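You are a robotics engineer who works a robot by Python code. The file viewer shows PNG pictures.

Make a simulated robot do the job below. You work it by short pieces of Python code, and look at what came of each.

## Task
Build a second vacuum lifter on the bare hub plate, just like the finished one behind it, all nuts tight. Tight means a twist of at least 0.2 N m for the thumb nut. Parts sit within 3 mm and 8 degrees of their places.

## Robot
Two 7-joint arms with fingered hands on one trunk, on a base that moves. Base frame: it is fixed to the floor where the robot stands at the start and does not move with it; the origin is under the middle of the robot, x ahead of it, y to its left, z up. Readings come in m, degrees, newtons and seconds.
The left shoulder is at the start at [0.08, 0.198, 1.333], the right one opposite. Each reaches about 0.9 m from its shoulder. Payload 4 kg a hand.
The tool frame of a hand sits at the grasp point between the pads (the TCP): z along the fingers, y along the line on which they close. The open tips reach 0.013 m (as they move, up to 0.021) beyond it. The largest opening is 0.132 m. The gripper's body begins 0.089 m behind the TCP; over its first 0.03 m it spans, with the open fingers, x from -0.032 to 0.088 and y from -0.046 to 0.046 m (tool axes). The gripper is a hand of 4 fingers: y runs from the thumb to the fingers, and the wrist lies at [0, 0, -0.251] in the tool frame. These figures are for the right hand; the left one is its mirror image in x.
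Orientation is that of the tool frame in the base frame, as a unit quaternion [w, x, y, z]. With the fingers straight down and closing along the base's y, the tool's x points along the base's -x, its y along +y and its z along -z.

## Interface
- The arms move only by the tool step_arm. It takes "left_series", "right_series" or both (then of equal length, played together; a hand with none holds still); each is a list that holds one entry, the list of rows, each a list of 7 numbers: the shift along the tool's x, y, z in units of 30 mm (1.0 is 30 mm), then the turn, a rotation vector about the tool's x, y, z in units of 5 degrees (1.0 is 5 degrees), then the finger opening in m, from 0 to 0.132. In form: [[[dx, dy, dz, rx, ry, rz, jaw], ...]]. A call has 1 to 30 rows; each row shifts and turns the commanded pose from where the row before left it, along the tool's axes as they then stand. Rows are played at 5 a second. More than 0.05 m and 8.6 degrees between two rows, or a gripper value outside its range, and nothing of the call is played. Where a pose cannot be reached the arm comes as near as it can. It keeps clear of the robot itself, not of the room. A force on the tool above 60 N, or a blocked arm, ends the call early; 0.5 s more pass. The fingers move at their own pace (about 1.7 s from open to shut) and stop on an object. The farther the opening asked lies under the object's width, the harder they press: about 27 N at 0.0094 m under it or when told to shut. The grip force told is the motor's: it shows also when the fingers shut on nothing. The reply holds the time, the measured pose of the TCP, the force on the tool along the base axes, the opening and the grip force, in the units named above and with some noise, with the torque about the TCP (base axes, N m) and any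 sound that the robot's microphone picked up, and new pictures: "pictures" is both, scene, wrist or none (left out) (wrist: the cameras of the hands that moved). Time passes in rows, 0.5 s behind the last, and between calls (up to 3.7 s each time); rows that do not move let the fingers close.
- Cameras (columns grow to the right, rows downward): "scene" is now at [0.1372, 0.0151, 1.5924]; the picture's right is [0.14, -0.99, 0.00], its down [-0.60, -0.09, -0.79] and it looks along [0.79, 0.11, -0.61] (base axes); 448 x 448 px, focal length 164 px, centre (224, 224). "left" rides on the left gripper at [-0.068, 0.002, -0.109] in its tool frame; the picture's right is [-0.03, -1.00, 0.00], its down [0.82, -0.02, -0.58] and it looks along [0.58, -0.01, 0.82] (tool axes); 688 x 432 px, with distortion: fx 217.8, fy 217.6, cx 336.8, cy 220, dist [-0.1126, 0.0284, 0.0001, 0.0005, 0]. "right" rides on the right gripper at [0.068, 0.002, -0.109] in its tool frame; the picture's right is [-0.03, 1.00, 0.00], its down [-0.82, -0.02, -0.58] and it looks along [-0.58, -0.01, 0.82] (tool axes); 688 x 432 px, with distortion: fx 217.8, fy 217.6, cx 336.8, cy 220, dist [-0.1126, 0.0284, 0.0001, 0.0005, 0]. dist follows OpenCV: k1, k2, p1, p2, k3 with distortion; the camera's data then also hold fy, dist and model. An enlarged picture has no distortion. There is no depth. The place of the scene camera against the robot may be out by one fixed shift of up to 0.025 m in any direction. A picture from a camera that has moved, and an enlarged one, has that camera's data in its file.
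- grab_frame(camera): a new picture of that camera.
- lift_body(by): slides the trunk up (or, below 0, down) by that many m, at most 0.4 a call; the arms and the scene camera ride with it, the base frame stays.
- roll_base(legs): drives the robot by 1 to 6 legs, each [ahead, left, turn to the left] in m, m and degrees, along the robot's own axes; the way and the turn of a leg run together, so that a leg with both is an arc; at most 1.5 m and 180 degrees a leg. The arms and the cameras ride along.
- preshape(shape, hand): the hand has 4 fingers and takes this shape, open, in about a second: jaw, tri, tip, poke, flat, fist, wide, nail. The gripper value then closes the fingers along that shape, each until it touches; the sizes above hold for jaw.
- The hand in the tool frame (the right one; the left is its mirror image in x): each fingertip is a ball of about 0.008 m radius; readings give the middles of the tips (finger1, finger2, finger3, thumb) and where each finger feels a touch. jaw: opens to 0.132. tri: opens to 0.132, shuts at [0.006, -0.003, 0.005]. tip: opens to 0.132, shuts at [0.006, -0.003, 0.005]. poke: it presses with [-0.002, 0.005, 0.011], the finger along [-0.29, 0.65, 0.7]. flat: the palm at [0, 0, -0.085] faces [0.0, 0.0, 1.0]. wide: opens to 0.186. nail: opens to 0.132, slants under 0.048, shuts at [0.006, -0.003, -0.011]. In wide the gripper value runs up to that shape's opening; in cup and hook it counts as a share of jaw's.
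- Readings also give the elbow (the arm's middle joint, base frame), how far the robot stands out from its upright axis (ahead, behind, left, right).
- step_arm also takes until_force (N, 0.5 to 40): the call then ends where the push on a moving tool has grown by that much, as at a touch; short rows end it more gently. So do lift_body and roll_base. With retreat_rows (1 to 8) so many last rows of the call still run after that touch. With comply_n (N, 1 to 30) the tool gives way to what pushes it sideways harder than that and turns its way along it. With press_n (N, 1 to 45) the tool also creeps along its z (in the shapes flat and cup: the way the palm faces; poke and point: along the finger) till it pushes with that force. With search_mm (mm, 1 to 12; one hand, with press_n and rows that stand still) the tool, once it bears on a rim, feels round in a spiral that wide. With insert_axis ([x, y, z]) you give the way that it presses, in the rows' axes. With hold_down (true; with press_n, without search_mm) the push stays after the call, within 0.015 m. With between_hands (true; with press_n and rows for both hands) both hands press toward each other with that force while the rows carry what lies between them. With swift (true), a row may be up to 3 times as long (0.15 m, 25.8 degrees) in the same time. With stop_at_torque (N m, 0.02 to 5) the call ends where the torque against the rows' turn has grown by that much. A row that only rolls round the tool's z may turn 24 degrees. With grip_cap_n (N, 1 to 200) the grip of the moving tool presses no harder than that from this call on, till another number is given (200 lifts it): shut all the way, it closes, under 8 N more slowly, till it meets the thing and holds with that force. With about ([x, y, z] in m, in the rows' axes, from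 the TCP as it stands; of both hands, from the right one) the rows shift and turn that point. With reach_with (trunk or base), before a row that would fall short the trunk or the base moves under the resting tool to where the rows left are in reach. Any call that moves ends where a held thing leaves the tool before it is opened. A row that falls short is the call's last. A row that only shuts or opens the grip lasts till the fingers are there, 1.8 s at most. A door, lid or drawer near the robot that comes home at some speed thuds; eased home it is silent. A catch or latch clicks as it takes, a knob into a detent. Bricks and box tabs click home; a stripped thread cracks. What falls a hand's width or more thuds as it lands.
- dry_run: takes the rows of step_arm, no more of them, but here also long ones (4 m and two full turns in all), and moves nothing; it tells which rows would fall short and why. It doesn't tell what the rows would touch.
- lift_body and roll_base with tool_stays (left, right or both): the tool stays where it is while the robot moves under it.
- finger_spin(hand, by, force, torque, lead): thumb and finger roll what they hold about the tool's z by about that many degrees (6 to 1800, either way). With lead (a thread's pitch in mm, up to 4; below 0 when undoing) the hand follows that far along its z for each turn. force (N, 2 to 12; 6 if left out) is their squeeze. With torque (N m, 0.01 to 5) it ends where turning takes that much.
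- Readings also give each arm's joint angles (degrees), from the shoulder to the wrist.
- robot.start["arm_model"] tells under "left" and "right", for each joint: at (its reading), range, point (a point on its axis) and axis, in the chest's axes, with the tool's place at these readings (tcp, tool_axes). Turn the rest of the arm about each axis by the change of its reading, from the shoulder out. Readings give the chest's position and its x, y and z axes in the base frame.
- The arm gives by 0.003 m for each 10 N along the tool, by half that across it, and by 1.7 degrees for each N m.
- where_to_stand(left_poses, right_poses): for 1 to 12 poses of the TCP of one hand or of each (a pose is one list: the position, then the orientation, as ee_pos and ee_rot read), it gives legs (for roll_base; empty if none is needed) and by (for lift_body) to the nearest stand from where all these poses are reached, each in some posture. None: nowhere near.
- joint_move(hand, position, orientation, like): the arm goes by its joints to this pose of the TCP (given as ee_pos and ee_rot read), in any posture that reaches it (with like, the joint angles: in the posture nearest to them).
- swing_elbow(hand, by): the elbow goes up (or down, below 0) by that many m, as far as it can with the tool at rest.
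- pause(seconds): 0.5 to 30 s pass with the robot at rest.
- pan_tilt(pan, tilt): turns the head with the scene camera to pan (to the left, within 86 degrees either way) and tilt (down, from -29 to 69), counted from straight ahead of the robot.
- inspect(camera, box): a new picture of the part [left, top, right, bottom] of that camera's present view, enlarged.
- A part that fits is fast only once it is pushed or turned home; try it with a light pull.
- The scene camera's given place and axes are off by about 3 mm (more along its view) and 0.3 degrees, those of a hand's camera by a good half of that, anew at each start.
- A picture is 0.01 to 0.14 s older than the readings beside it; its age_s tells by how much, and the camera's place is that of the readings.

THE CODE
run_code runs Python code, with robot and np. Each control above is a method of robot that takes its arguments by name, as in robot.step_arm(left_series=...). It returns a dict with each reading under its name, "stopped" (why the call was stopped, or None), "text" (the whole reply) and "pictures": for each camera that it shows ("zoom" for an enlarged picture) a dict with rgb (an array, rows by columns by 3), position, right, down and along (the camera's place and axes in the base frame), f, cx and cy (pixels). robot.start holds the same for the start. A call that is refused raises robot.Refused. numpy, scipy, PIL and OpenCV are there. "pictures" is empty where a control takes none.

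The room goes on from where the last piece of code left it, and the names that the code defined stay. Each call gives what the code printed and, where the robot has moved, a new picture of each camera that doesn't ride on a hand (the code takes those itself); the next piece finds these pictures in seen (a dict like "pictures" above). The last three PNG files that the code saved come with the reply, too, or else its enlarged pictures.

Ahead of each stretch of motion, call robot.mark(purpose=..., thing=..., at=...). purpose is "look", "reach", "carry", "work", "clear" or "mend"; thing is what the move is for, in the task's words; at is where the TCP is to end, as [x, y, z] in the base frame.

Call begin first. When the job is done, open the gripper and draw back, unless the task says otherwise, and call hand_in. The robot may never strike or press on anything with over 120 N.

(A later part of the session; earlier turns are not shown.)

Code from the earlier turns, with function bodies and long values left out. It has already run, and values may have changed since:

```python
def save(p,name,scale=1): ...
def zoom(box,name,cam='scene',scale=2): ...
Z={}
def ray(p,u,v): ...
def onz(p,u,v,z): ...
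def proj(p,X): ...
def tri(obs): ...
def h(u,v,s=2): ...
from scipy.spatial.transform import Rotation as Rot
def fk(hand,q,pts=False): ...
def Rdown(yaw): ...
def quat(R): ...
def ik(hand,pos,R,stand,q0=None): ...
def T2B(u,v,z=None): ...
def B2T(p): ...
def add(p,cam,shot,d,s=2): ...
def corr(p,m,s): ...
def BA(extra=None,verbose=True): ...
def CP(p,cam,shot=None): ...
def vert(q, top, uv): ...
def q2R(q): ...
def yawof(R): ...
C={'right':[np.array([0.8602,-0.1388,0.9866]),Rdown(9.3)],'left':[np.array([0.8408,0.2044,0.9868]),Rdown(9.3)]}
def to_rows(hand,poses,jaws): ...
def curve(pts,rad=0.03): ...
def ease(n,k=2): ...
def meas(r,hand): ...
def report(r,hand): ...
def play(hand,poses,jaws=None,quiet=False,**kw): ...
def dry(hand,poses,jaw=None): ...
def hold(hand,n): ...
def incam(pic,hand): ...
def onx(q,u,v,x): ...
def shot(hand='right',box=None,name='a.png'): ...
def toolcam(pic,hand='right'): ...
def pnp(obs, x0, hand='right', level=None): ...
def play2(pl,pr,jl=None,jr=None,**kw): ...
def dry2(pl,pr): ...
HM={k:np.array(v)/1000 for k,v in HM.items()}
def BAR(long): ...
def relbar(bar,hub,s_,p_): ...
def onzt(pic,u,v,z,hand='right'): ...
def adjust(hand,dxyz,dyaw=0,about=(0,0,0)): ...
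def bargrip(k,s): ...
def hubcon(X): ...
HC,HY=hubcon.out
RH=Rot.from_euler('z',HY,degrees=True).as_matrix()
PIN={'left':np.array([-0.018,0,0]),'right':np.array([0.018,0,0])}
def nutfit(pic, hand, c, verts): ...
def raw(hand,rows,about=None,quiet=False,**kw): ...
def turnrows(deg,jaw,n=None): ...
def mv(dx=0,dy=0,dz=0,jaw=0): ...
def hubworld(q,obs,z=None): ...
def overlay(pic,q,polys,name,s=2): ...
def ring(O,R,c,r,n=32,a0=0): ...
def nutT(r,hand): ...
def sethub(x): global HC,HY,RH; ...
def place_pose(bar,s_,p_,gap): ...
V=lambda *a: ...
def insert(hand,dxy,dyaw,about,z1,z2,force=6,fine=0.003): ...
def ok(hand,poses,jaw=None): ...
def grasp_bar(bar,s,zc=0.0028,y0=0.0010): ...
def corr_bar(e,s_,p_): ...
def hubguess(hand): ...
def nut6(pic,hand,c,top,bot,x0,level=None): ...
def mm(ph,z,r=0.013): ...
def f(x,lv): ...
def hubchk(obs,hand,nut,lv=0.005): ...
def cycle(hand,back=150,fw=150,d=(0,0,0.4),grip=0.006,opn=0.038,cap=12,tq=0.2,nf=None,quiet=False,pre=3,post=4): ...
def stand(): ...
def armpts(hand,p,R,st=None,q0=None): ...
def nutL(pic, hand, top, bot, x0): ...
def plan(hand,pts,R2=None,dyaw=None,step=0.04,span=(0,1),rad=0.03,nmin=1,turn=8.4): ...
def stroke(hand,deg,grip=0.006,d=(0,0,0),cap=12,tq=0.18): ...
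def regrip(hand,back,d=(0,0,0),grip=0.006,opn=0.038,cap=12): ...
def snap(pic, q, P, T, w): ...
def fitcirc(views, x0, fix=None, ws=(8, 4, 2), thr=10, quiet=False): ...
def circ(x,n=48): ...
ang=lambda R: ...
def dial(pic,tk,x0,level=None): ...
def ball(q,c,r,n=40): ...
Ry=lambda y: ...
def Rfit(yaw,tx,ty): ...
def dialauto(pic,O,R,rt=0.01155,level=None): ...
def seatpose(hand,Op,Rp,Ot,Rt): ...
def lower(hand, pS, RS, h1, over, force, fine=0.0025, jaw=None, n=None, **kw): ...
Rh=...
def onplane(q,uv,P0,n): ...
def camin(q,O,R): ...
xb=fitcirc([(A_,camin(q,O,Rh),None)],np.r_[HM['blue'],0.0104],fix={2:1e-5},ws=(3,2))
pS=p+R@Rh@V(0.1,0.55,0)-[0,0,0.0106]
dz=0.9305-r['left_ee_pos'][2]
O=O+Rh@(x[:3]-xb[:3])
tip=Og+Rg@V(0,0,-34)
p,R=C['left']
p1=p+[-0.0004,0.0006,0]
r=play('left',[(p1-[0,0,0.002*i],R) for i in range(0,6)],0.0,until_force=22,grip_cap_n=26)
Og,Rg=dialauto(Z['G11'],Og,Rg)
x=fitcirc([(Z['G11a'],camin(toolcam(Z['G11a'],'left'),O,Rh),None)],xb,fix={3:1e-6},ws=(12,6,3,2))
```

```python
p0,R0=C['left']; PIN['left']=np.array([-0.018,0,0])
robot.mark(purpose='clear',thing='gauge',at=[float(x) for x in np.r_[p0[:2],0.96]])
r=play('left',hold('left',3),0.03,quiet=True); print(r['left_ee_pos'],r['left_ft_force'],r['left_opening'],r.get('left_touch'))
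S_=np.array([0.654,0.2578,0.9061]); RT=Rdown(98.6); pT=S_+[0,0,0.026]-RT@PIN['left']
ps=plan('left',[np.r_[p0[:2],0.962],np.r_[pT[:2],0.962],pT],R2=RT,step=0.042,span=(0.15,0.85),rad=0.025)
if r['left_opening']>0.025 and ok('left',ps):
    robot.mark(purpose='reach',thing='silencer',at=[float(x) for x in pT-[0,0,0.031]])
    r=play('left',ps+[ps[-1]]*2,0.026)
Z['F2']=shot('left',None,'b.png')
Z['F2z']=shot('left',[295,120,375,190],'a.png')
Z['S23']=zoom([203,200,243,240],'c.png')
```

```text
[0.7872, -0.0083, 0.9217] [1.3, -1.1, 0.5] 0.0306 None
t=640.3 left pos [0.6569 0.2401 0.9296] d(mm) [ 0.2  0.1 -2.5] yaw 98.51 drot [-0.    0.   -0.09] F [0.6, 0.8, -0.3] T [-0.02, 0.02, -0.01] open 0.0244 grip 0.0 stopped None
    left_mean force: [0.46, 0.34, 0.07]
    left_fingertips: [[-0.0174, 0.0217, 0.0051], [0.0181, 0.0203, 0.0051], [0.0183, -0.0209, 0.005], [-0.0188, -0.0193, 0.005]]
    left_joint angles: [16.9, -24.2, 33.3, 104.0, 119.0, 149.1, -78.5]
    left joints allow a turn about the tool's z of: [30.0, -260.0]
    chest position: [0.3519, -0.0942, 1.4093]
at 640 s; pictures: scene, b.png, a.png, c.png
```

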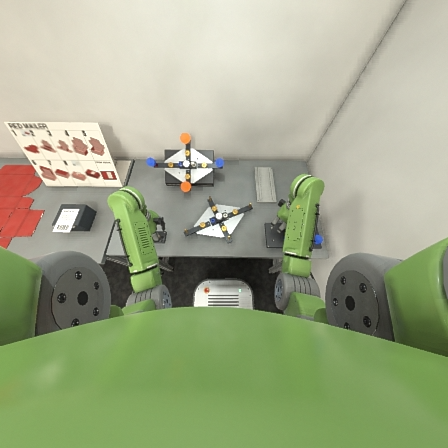

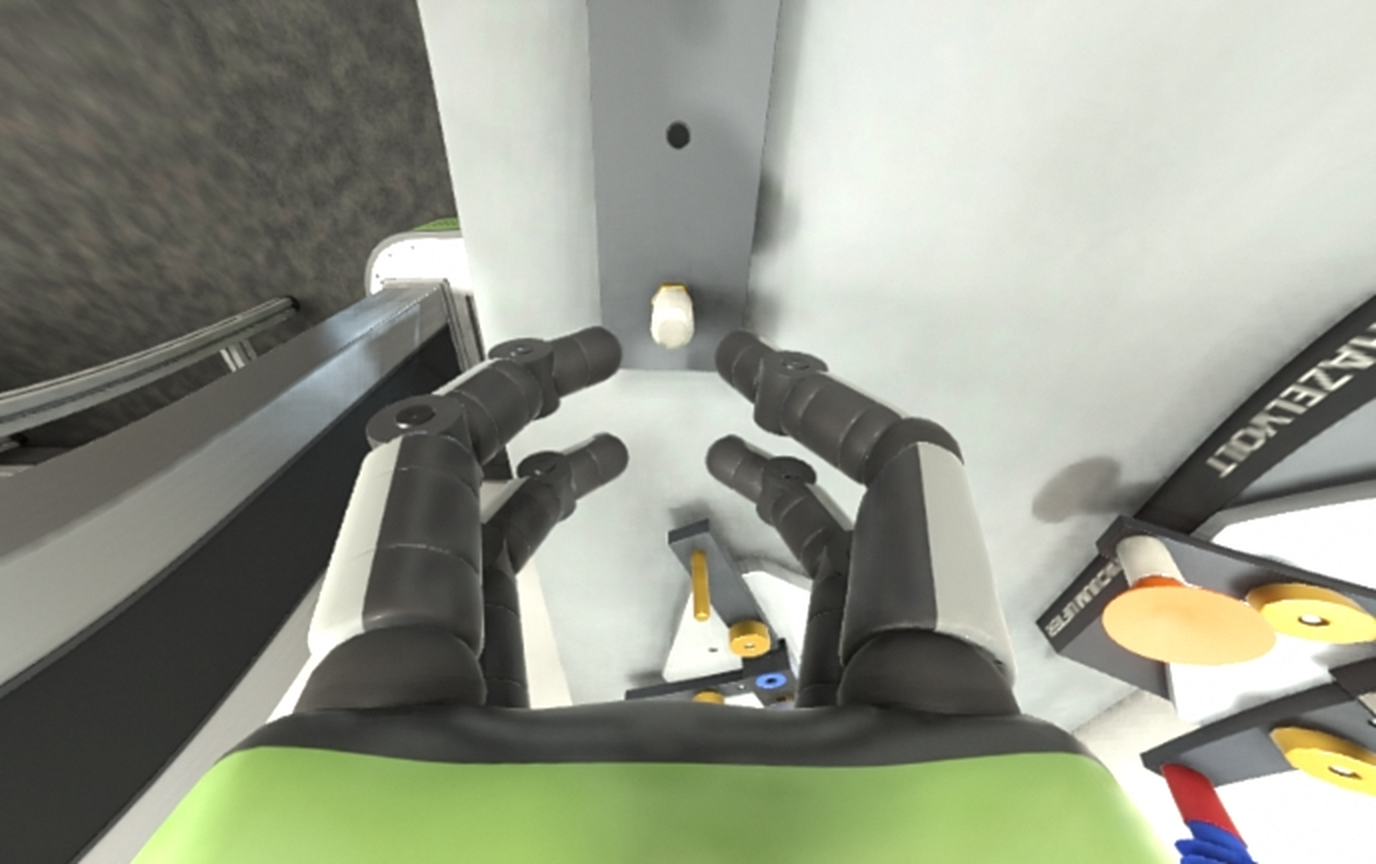

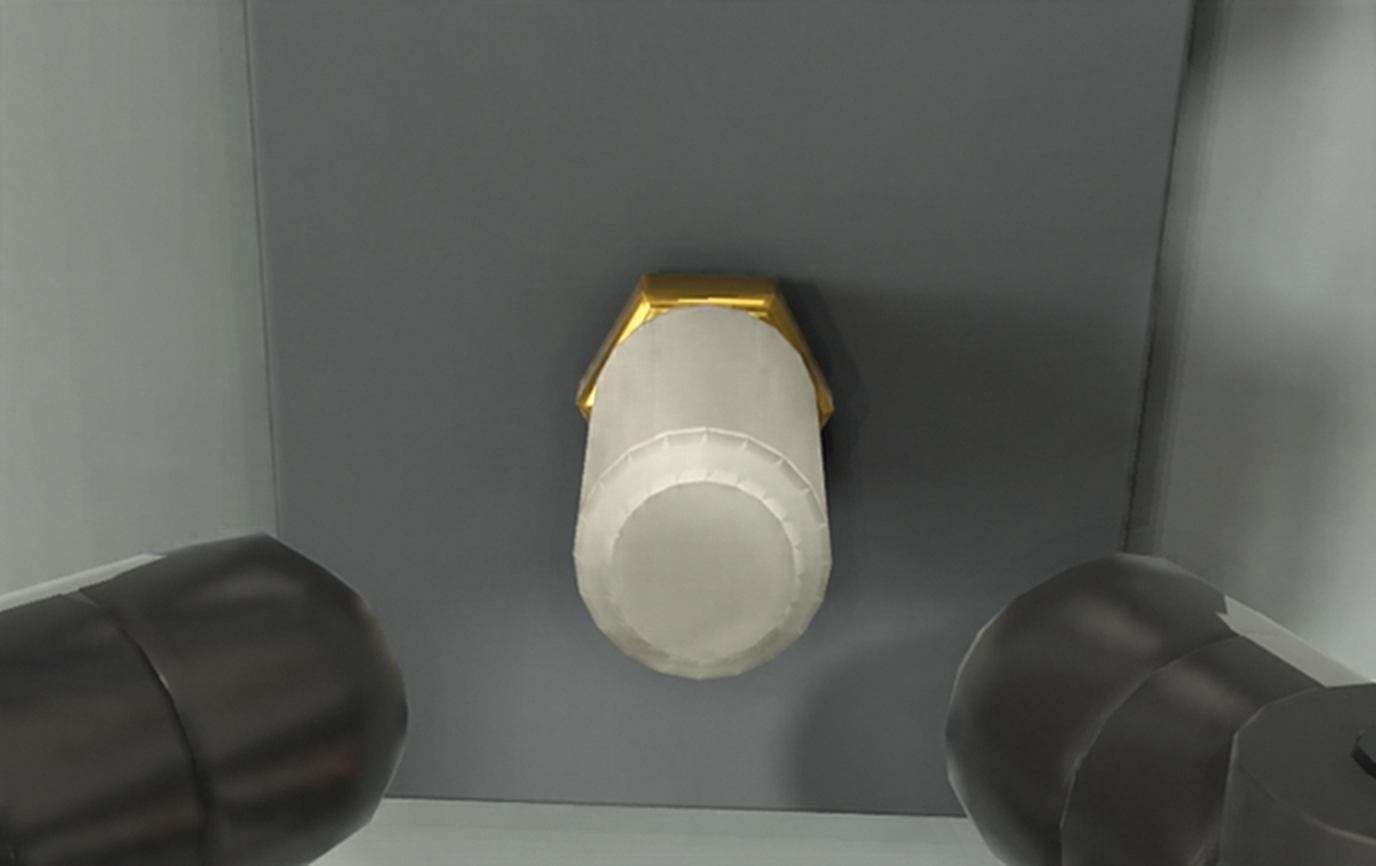

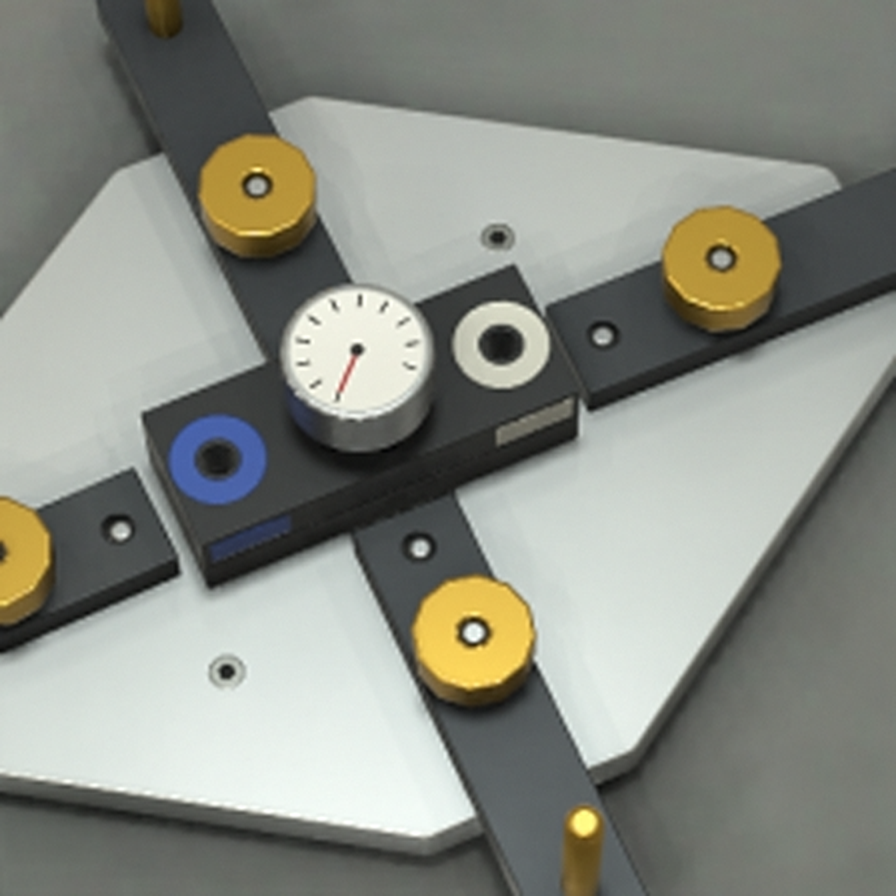

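```python
A_=Z['F2z']; ql=toolcam(A_,'left'); zt=0.9296-0.9061
c=onzt(A_,703,571,zt,'left'); x=fitcirc([(A_,ql,None)],np.r_[c,0.005],fix={2:1e-5},ws=(3,2),thr=4)
x2=fitcirc([(A_,ql,None)],np.r_[x[:2],zt+0.002,0.007],fix={0:1e-5,1:1e-5},ws=(4,2),thr=4)
hx=[onzt(A_,*v,0.9296-0.8747,'left') for v in ((645,274),(775,278))]; print(np.array(hx)*1000,np.degrees(np.arctan2(*(hx[0]-hx[1])[[0,1]])))
pc=(onzt(A_,408,712,0.005,'left')+onzt(A_,947,722,0.005,'left'))/2; print('pinch centre',pc*1000)
hand='left'; p0,R0=C[hand]
d=R0@np.r_[x[:2]-pc[:2],zt+0.005]; print(d)
ps=[adjust(hand,np.r_[d[:2]*min(1,t*1.5),d[2]*t]) for t in ease(4)]
if np.linalg.norm(d[:2])<0.005 and ok(hand,ps):
    r=play(hand,ps+[ps[-1]],0.024,until_force=4)
Z['F3z']=shot('left',[295,135,375,205],'a.png')
```

```text
[-17.54  -0.42  23.5    4.95] median px 0.11 n 109
[-17.54  -0.42  25.97   6.99] median px 0.1 n 130
[[-24.3998   3.5104  54.9   ]
 [-24.3869  -4.5059  54.9   ]] -0.09252174296265055
pinch centre [-17.5302   0.6151   5.    ]
[ 0.001   0.0002 -0.0285]
t=641.9 left pos [0.6569 0.2423 0.9019] d(mm) [-0.8  2.1 -1.7] yaw 98.76 drot [-0.01  0.16  0.16] F [-1.0, -0.1, 0.4] T [0.0, 0.03, -0.03] open 0.0237 grip 0.1 stopped None
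    left_fingertips: [[-0.0186, 0.0197, 0.0047], [0.0181, 0.0203, 0.0051], [0.0176, -0.0203, 0.0057], [-0.0188, -0.0193, 0.005]]
    left_joint angles: [17.0, -21.3, 26.3, 103.9, 125.8, 140.2, -71.7]
    left joints allow a turn about the tool's z of: [110.0, -250.0]
    chest position: [0.3521, -0.094, 1.4092]
at 642 s; pictures: scene, a.png
```

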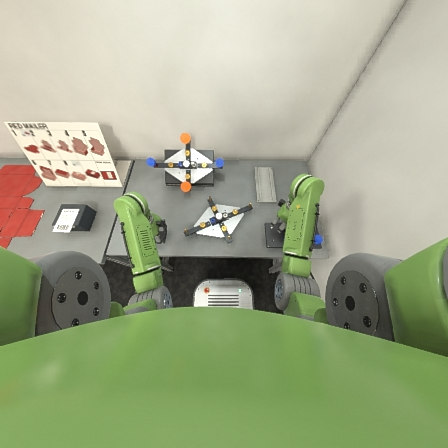

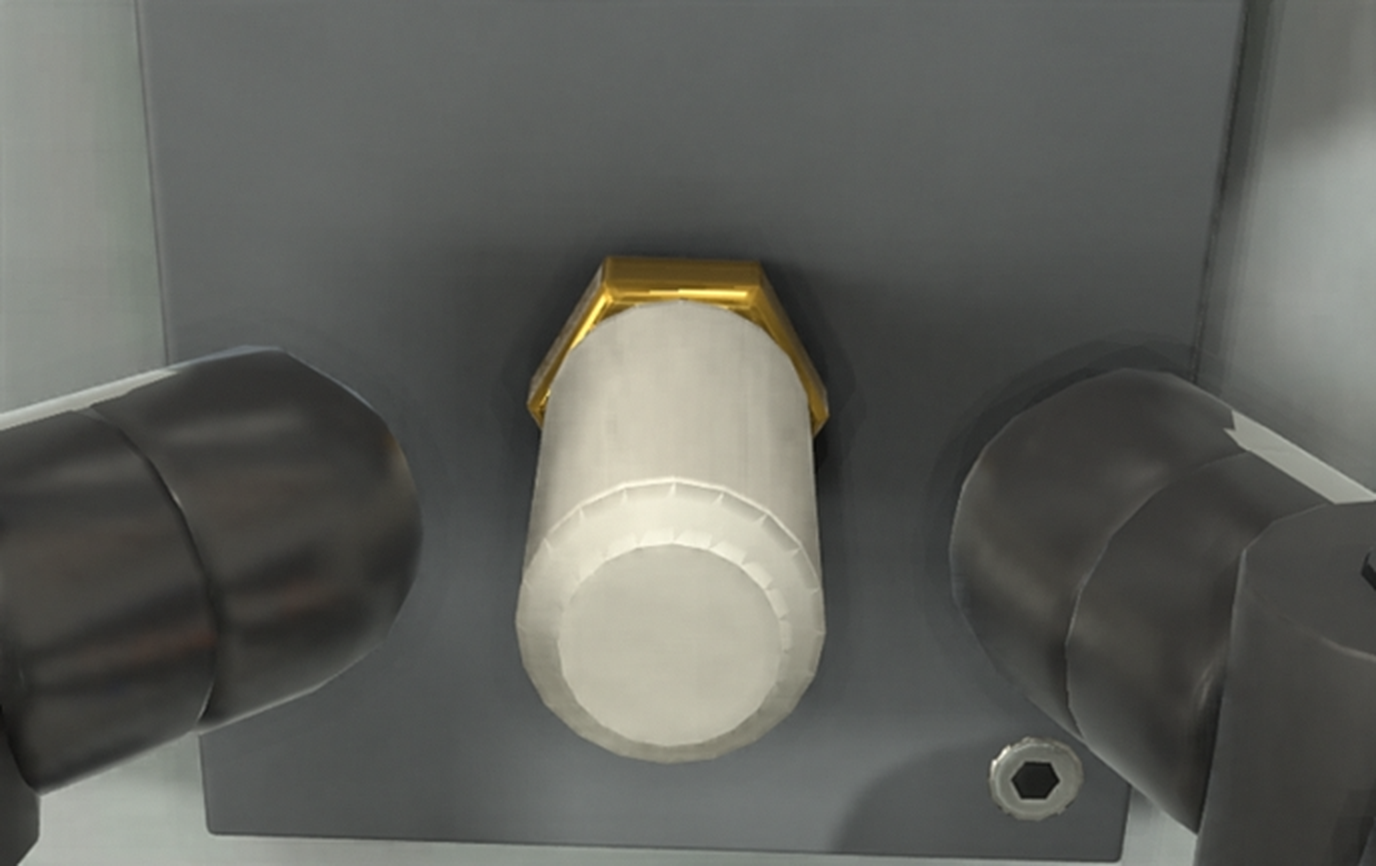

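```python
A_=Z['F3z']; ql=toolcam(A_,'left')
x=fitcirc([(A_,ql,None)],np.r_[onzt(A_,670,645,-0.0043,'left'),0.00495],fix={3:1e-6},ws=(3,2),thr=4)
pc=(onzt(A_,422,525,0.005,'left')+onzt(A_,950,540,0.005,'left'))/2; print('pinch centre',pc*1000)
hx=[onzt(A_,*v,x[2]+0.0314,'left') for v in ((606,256),(762,260))]; print(np.array(hx)*1000)
e=(x[:2]-pc[:2])*1000; print(e)
if np.linalg.norm(e)<1.5:
    r=raw('left',mv(e[0],e[1],0,0.024)+mv(jaw=0.0)*4,grip_cap_n=12)
Z['F4z']=shot('left',[295,135,375,205],'a.png')
```

```text
[-16.06   0.82  -3.77   4.95] median px 0.1 n 110
pinch centre [-17.6242   0.211    5.    ]
[[-22.9996   4.8357  27.6313]
 [-23.0219  -3.3828  27.6313]]
[1.5648 0.6104]
at 642 s; pictures: a.png
```

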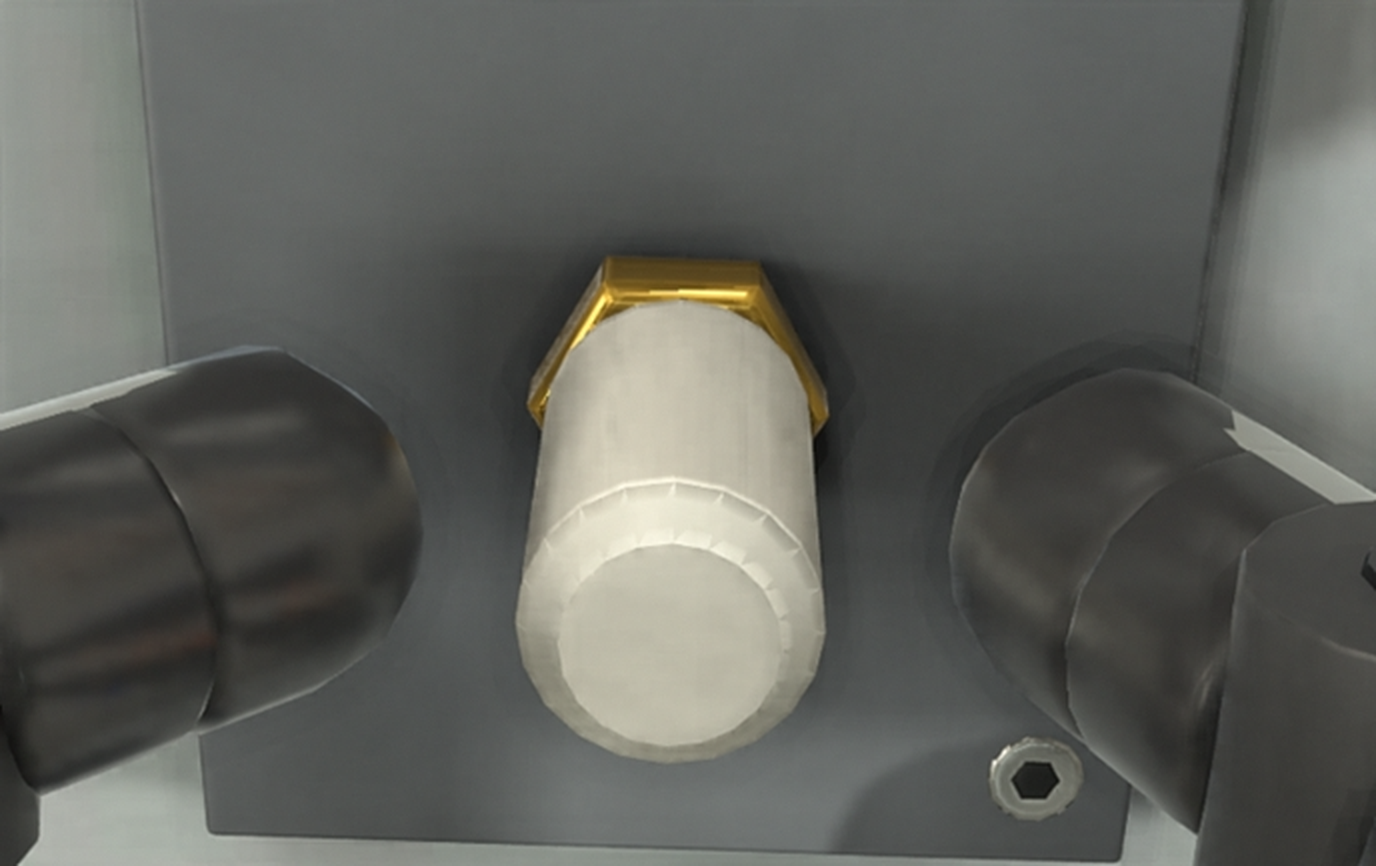

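```python
r=raw('left',mv(1.4,0.6,0,0.024)+mv(jaw=0.0)*4,grip_cap_n=12)
Z['F4z']=shot('left',[295,135,375,205],'a.png')
```

```text
t=643.7 left pos [0.6577 0.24   0.9022] d(mm) [ 0.4  1.3 -1.4] yaw 98.60 drot [-0.01  0.16 -0.  ] F [0.8, 1.8, 0.4] T [-0.02, 0.01, 0.02] open 0.006 grip 11.9 stopped None
    left_mean force: [-0.1, 0.12, 0.22]
    left_fingertips: [[-0.0182, 0.0137, 0.0052], [0.0182, 0.0053, 0.0042], [0.0176, -0.0049, 0.0042], [-0.018, -0.0124, 0.0051]]
    left_touch: [[-0.0179, 0.0067, 0.0058], -, -, [-0.0173, -0.0065, 0.0045]]
    left_joint angles: [16.9, -21.6, 26.3, 104.2, 125.9, 140.1, -71.6]
    left joints allow a turn about the tool's z of: [110.0, -250.0]
    chest position: [0.3521, -0.094, 1.4092]
at 644 s; pictures: scene, a.png
```

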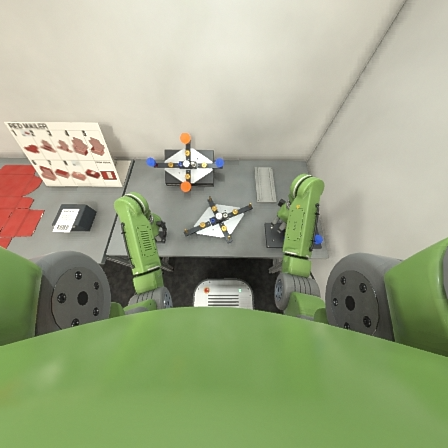

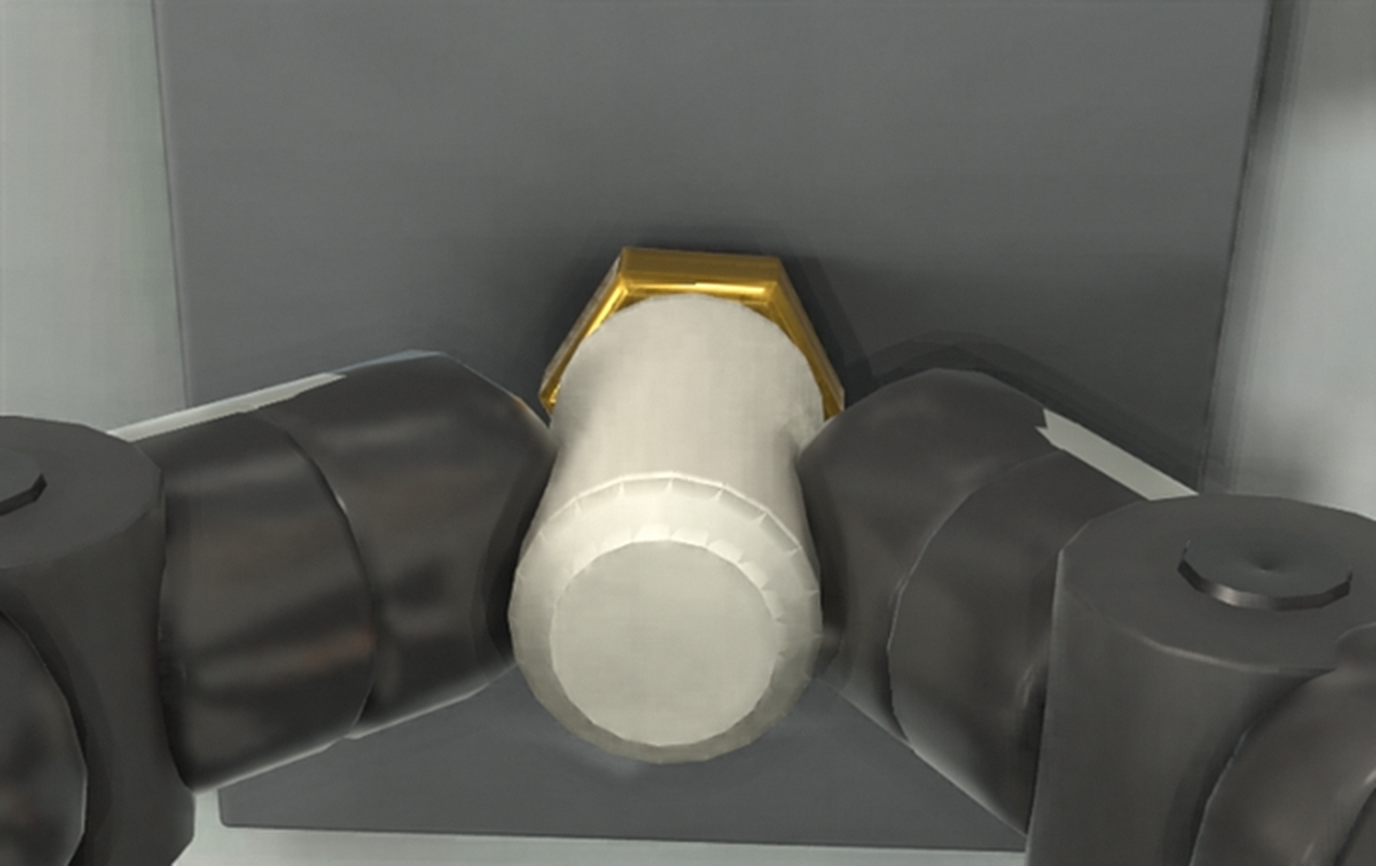

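```python
p0,R0=C['left']; RT=Rdown(HY+90+1); port=HC+RH@V(0,-33.3,22)
pT=port+[0,0,0.0375+0.009]-RT@V(-16.5,0.7,0)
ps=[(p0+[0,0,z],R0) for z in (0.003,0.009)]
Csave=C['left']; C['left']=list(ps[-1]); ps+=plan('left',[np.r_[p0[:2],0.978],np.r_[pT[:2],0.978],pT],R2=RT,step=0.04,span=(0.15,0.85),rad=0.028); C['left']=Csave
if ok('left',ps):
    robot.mark(purpose='carry',thing='silencer',at=[float(x) for x in pT-[0,0,0.019]])
    r=play('left',ps+[ps[-1]]*2,0.0)
Z['F5z']=shot('left',[295,120,375,205],'a.png')
Z['F5a']=shot('left',[230,0,450,170],'b.png')
Z['F5']=shot('left',None,'c.png')
```

```text
t=647.4 left pos [ 0.8107 -0.0498  0.9433] d(mm) [-2.8 -1.  -0.7] yaw 124.31 drot [ 0.1  -0.05 -0.04] F [-0.2, 0.0, 0.1] T [-0.01, -0.01, -0.02] open 0.0059 grip 11.9 stopped None
    left_mean force: [0.28, -0.04, -0.3]
    left_fingertips: [[-0.0177, 0.0126, 0.0055], [0.0182, 0.0053, 0.0042], [0.0176, -0.0049, 0.0042], [-0.018, -0.0124, 0.0051]]
    left_touch: [[-0.0189, 0.0074, 0.0054], -, -, [-0.0182, -0.0071, 0.0055]]
    left_joint angles: [-30.7, 14.1, 12.2, 86.3, 120.2, 147.5, -4.0]
    left joints allow a turn about the tool's z of: [190.0, -180.0]
    chest position: [0.3523, -0.0952, 1.4098]
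at 647 s; pictures: scene, a.png, b.png, c.png
```

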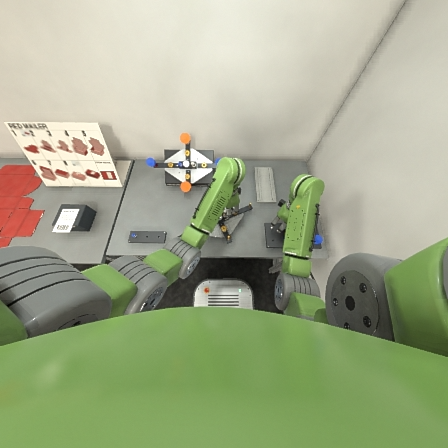

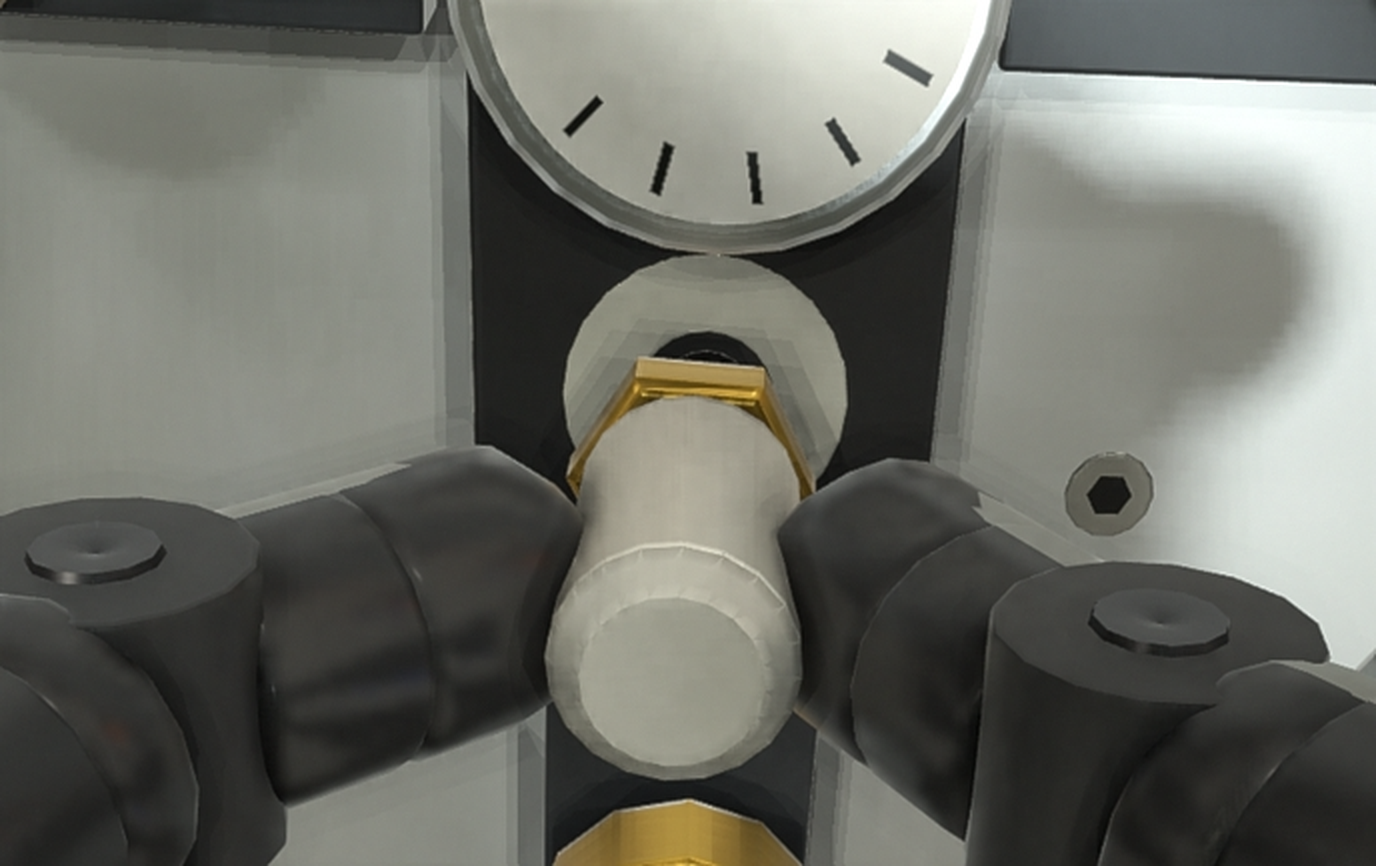

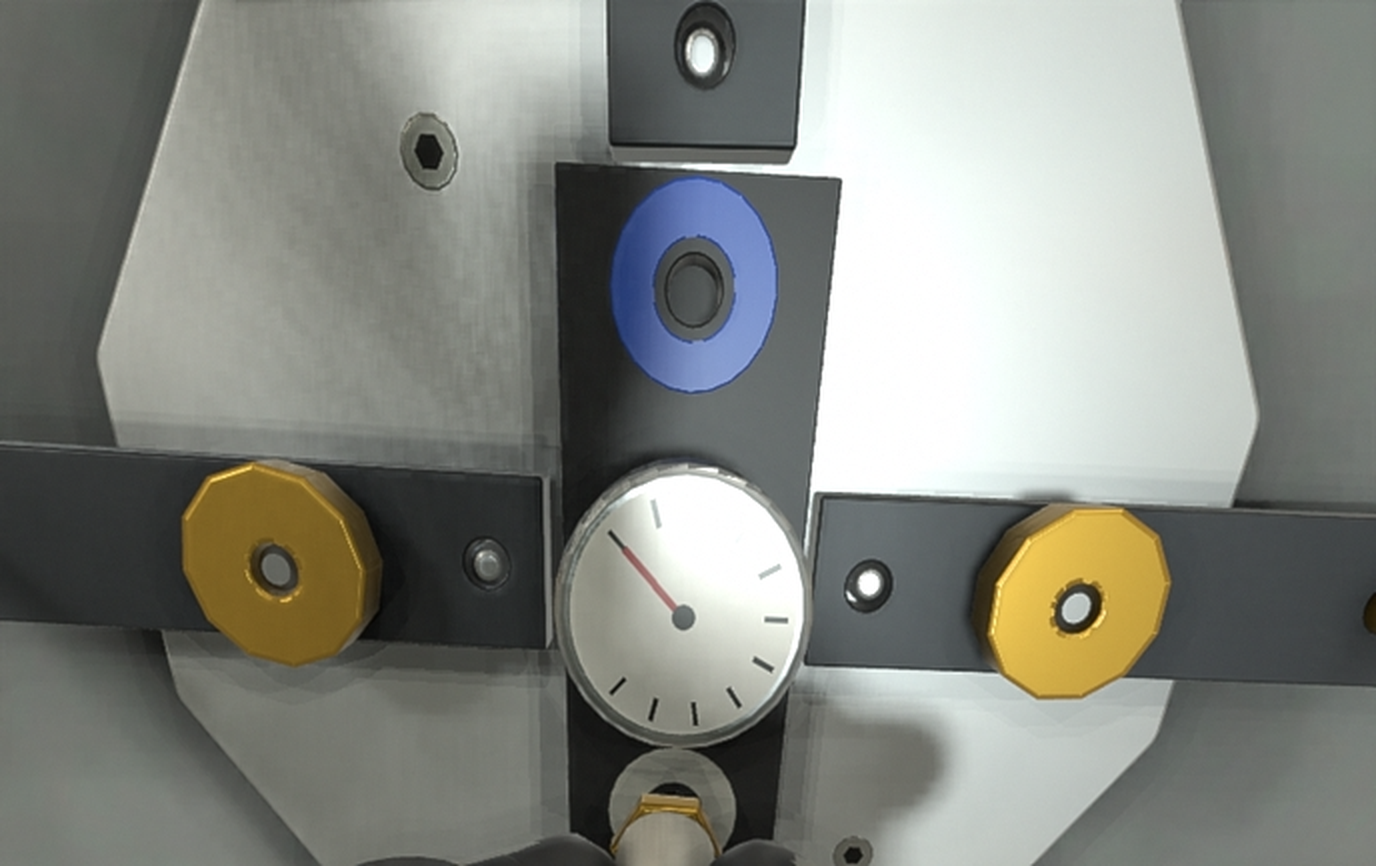

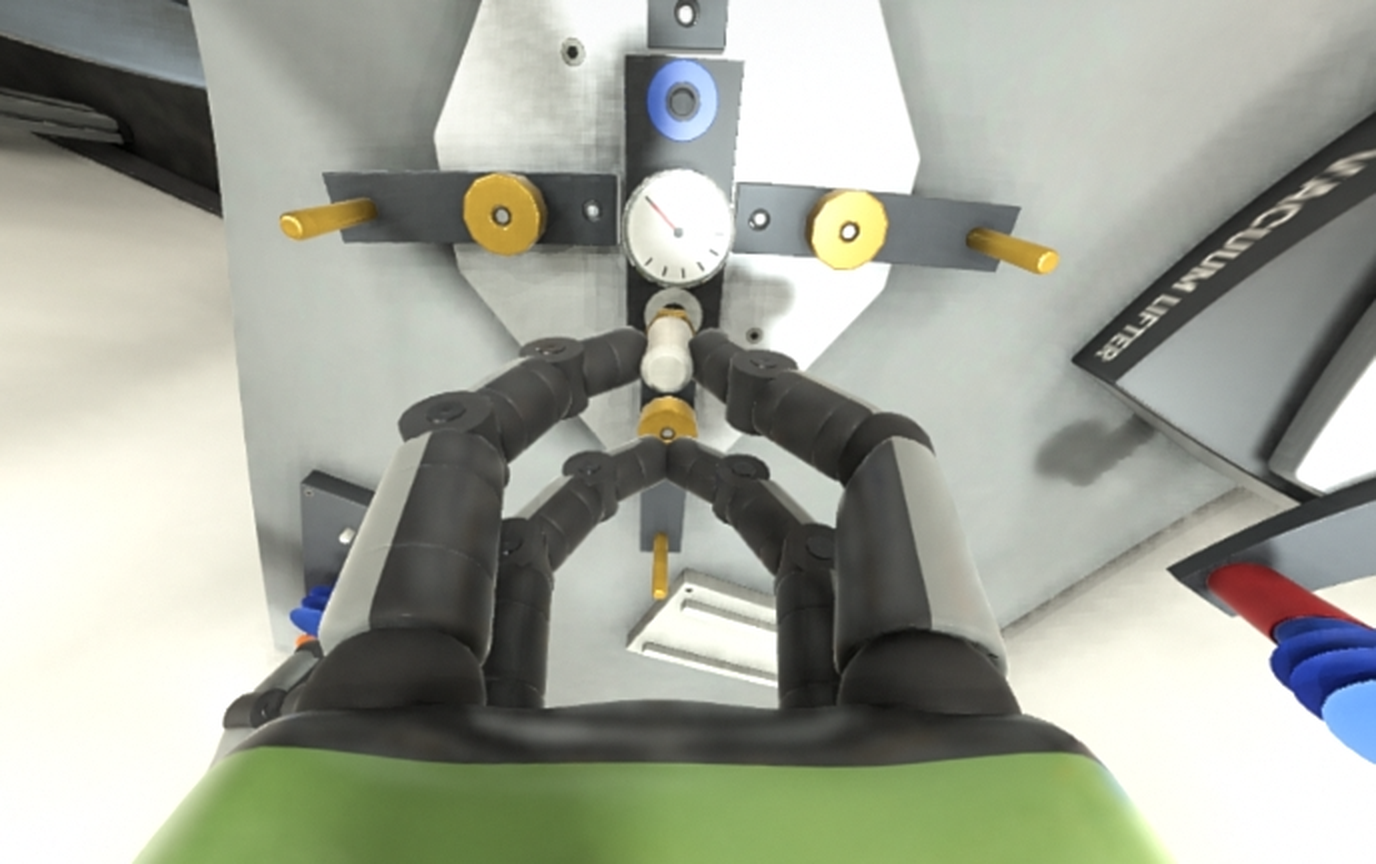

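```python
A_=Z['F5a']; B_=Z['F5z']; ql=toolcam(B_,'left')
O,Rh=hubchk([(A_,HM['pL'],702,50),(A_,HM['scrF'],429,151),(A_,HM['sB'],1076,607),(A_,HM['sF'],275,568),(A_,HM['pF'],488,563),(A_,HM['pB'],869,583),(B_,HM['scrB'],1109,495)],'left',(0,-33.3),0.003)
qh=camin(toolcam(A_,'left'),O,Rh)
print('needle',np.degrees(np.arctan2(*(onz(qh,*h(610,532),0.047)-onz(qh,*h(683,617),0.047))[[1,0]])),onz(qh,*h(683,617),0.047))
xw=fitcirc([(B_,camin(ql,O,Rh),range(-20,200,3))],np.r_[HM['white'],0.0104],fix={2:1e-5},ws=(6,3,2))
def silfit(pic,c,hexpts,z0=-0.004):
    q=toolcam(pic,'left'); x=fitcirc([(pic,q,None)],np.r_[onzt(pic,*c,z0,'left'),0.00495],fix={3:1e-6},ws=(3,2),thr=3)
    hx=np.array([onzt(pic,*v,x[2]+0.0314,'left') for v in hexpts]); t=hx[0]-hx[1]; w=np.linalg.norm(t); t/=w
    cb=hx.mean(0)+0.00695*np.array([t[1],-t[0],0]); zz=x[:3]-cb; zz/=np.linalg.norm(zz); xx=-t; xx=xx-zz*(xx@zz); xx/=np.linalg.norm(xx)
    print('hex side',round(w*1000,2),'base',(cb*1000).round(2)); return cb,np.stack([xx,np.cross(zz,xx),zz],1)
Os,Rs=silfit(B_,(674,682),((638,357),(765,365)))
print('tip in hub',Rh.T@(Os+Rs@V(0,0,-10)-O)*1000,'turn',np.degrees(Rot.from_matrix(Rh.T@Rs).as_rotvec()))
silfit(Z['F3z'],(670,645),((606,256),(762,260)));
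```

```text
pnp [-47.81  -0.82  68.6 ] yaw,tilt [-90.96   0.    -0.01] rms 0.41
stud at bar top [-14.52  -0.26  58.61] hub world [ 0.7845 -0.0097  0.8747] 33.35
needle 136.0726295891843 [0.0004 0.0001 0.047 ]
[  0.44 -33.39  22.    10.47] median px 0.05 n 94
[-17.13   0.86  -5.52   4.95] median px 0.16 n 110
hex side 8.07 base [-17.15  -0.1   25.88]
tip in hub [  0.0982 -30.6569  32.7349] turn [ 0.079  -1.7457 -1.0404]
[-16.05   0.82  -3.75   4.95] median px 0.12 n 110
hex side 8.22 base [-16.06   0.71  27.65]
at 647 s; pictures: none, as the robot has not moved
```

```python
def silfit(pic,c,hexpts,z0=-0.0038):
    q=toolcam(pic,'left'); x=fitcirc([(pic,q,None)],np.r_[onzt(pic,*c,z0,'left'),0.00495],fix={2:1e-6},ws=(3,2),thr=3)
    hx=np.array([onzt(pic,*v,x[2]+0.0314,'left') for v in hexpts]); t=hx[0]-hx[1]; w=np.linalg.norm(t); t/=w
    cb=hx.mean(0)+0.00695*np.array([t[1],-t[0],0]); zz=x[:3]-cb; zz/=np.linalg.norm(zz); xx=-t; xx=xx-zz*(xx@zz); xx/=np.linalg.norm(xx)
    print('hex side',round(w*1000,2),'base',(cb*1000).round(2)); return cb,np.stack([xx,np.cross(zz,xx),zz],1)
Os,Rs=silfit(B_,(674,682),((638,357),(765,365)))
print('tip in hub',Rh.T@(Os+Rs@V(0,0,-10)-O)*1000,'turn',np.degrees(Rot.from_matrix(Rh.T@Rs).as_rotvec()))
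pS,RS=seatpose('left',Os,Rs,O+Rh@xw[:3],Rh); print(pS-C['left'][0])
def glide(hand,p1,RS,n=3,jaw=None,**kw):
    p,R=C[hand]; rv=Rot.from_matrix(RS@R.T).as_rotvec()
    ps=[(p+(p1-p)*t,Rot.from_rotvec(rv*t).as_matrix()@R) for t in ease(n,1)]
    return play(hand,ps+[ps[-1]],jaw,**kw)
Oh_w=(C['left'][0]+C['left'][1]@O,C['left'][1]@Rh)
r=glide('left',pS+[0,0,0.0135],RS)
Z['F6z']=shot('left',[295,120,375,205],'a.png')
Z['F6a']=shot('left',[230,0,450,170],'b.png')
```

```text
[-16.27   0.87  -3.8    5.03] median px 0.15 n 110
hex side 8.17 base [-16.58  -0.1   27.6 ]
tip in hub [  0.1159 -31.1359  31.0108] turn [ 0.6109 -1.7682 -1.0486]
[ 0.0025 -0.0006 -0.0189]
t=648.6 left pos [ 0.815  -0.0487  0.937 ] d(mm) [-1.   0.7 -1.7] yaw 125.22 drot [-0.03 -0.08 -0.17] F [-0.1, -0.2, -0.2] T [-0.01, 0.0, 0.02] open 0.0059 grip 12.0 stopped None
    left_fingertips: [[-0.0177, 0.0126, 0.0055], [0.0182, 0.0053, 0.0042], [0.0176, -0.0049, 0.0042], [-0.018, -0.0124, 0.0051]]
    left_touch: [[-0.019, 0.0077, 0.0042], -, -, [-0.018, -0.0075, 0.0053]]
    left_joint angles: [-29.4, 15.5, 10.5, 85.2, 123.9, 145.4, -2.0]
    left joints allow a turn about the tool's z of: [180.0, -170.0]
    chest position: [0.3523, -0.095, 1.4098]
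at 649 s; pictures: scene, a.png, b.png
```

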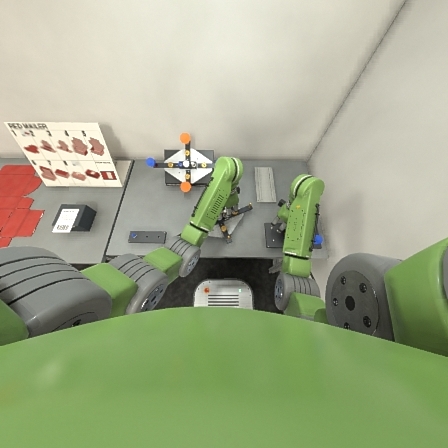

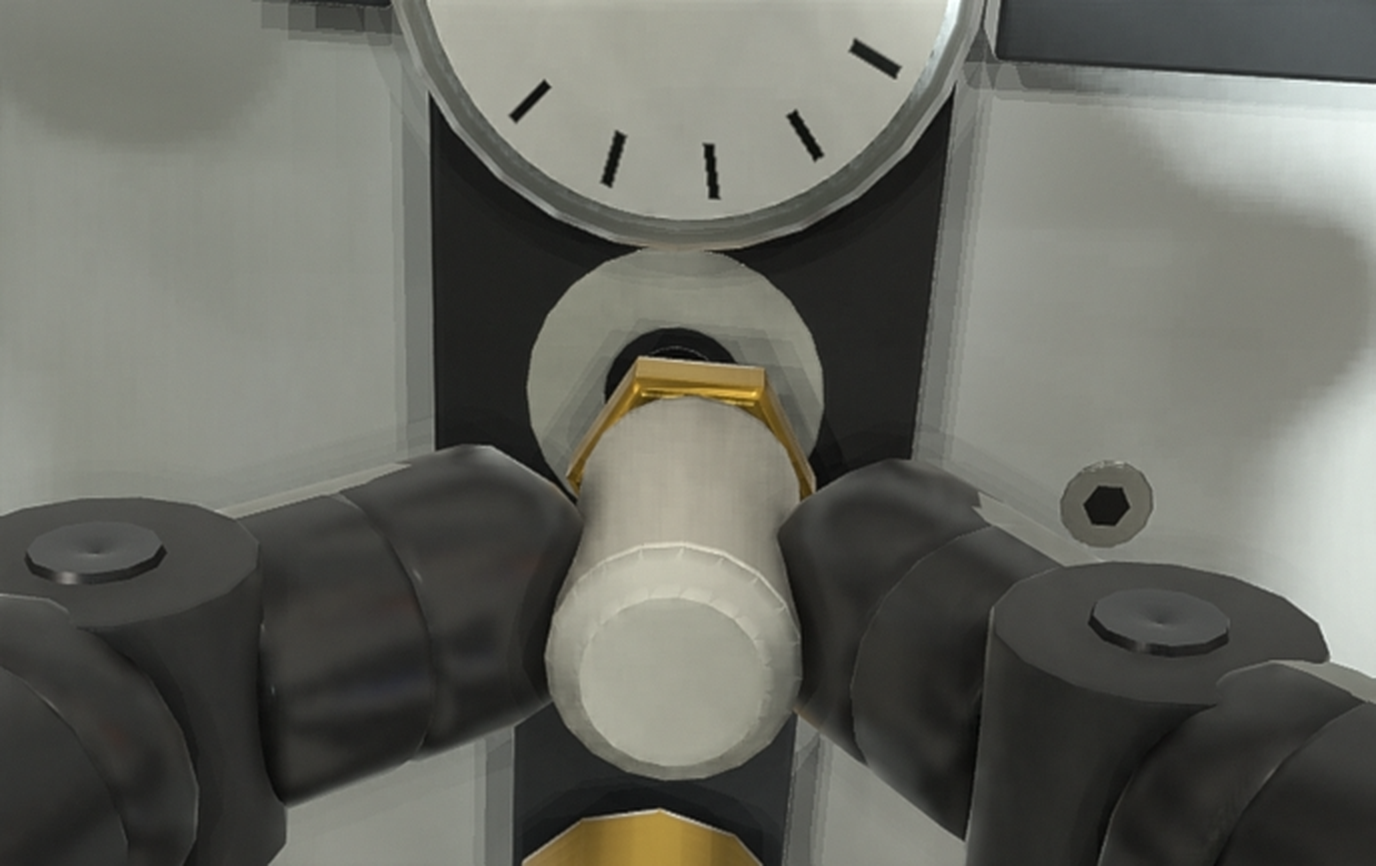

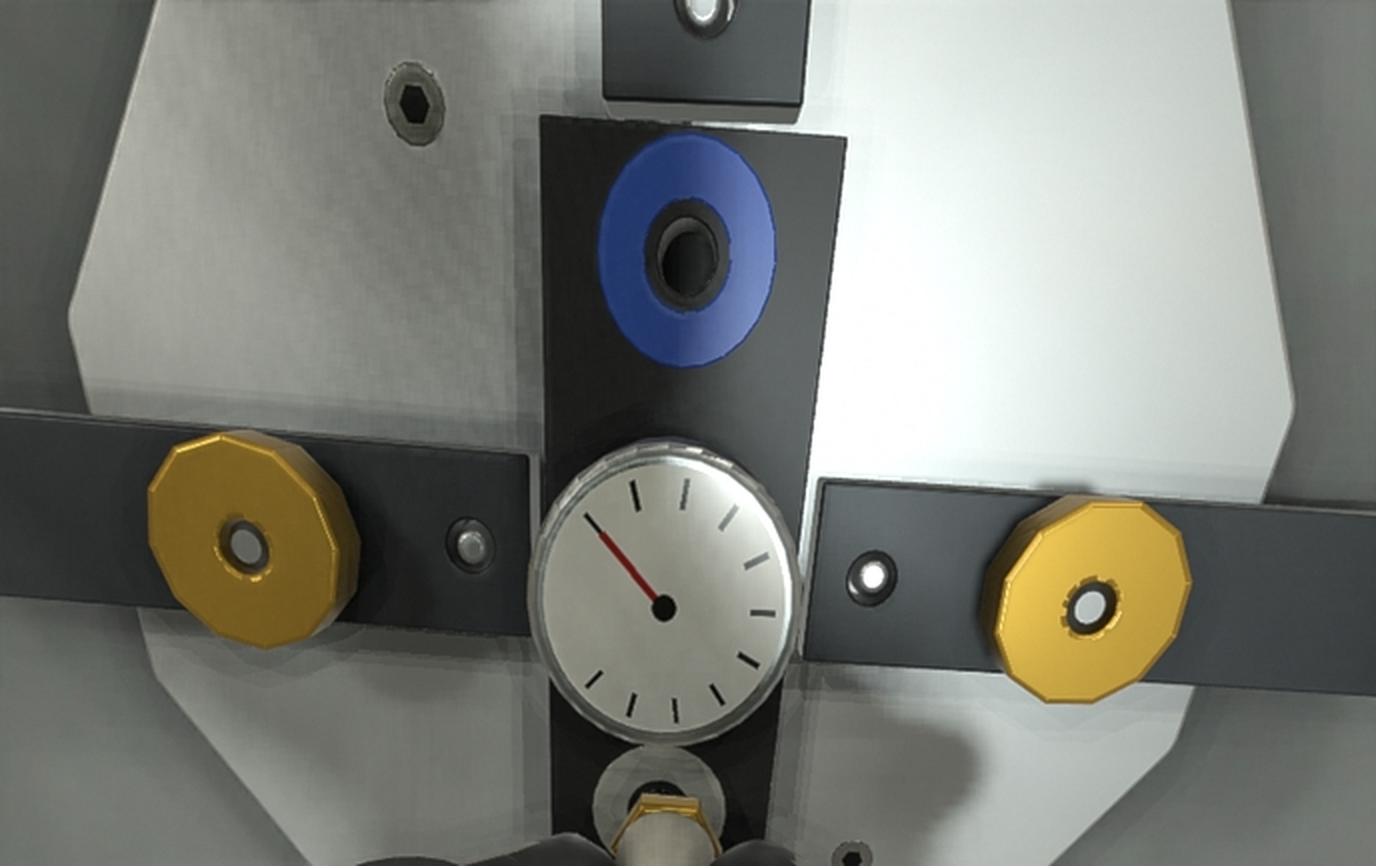

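```python
save(Z['F6a'],'a.png',2); save(Z['F6z'],'b.png',2); print(Z['F6a']['rgb'].shape, Z['F6z']['rgb'].shape)
```

```text
(433, 688, 3) (433, 688, 3)
at 649 s; pictures: a.png, b.png
```

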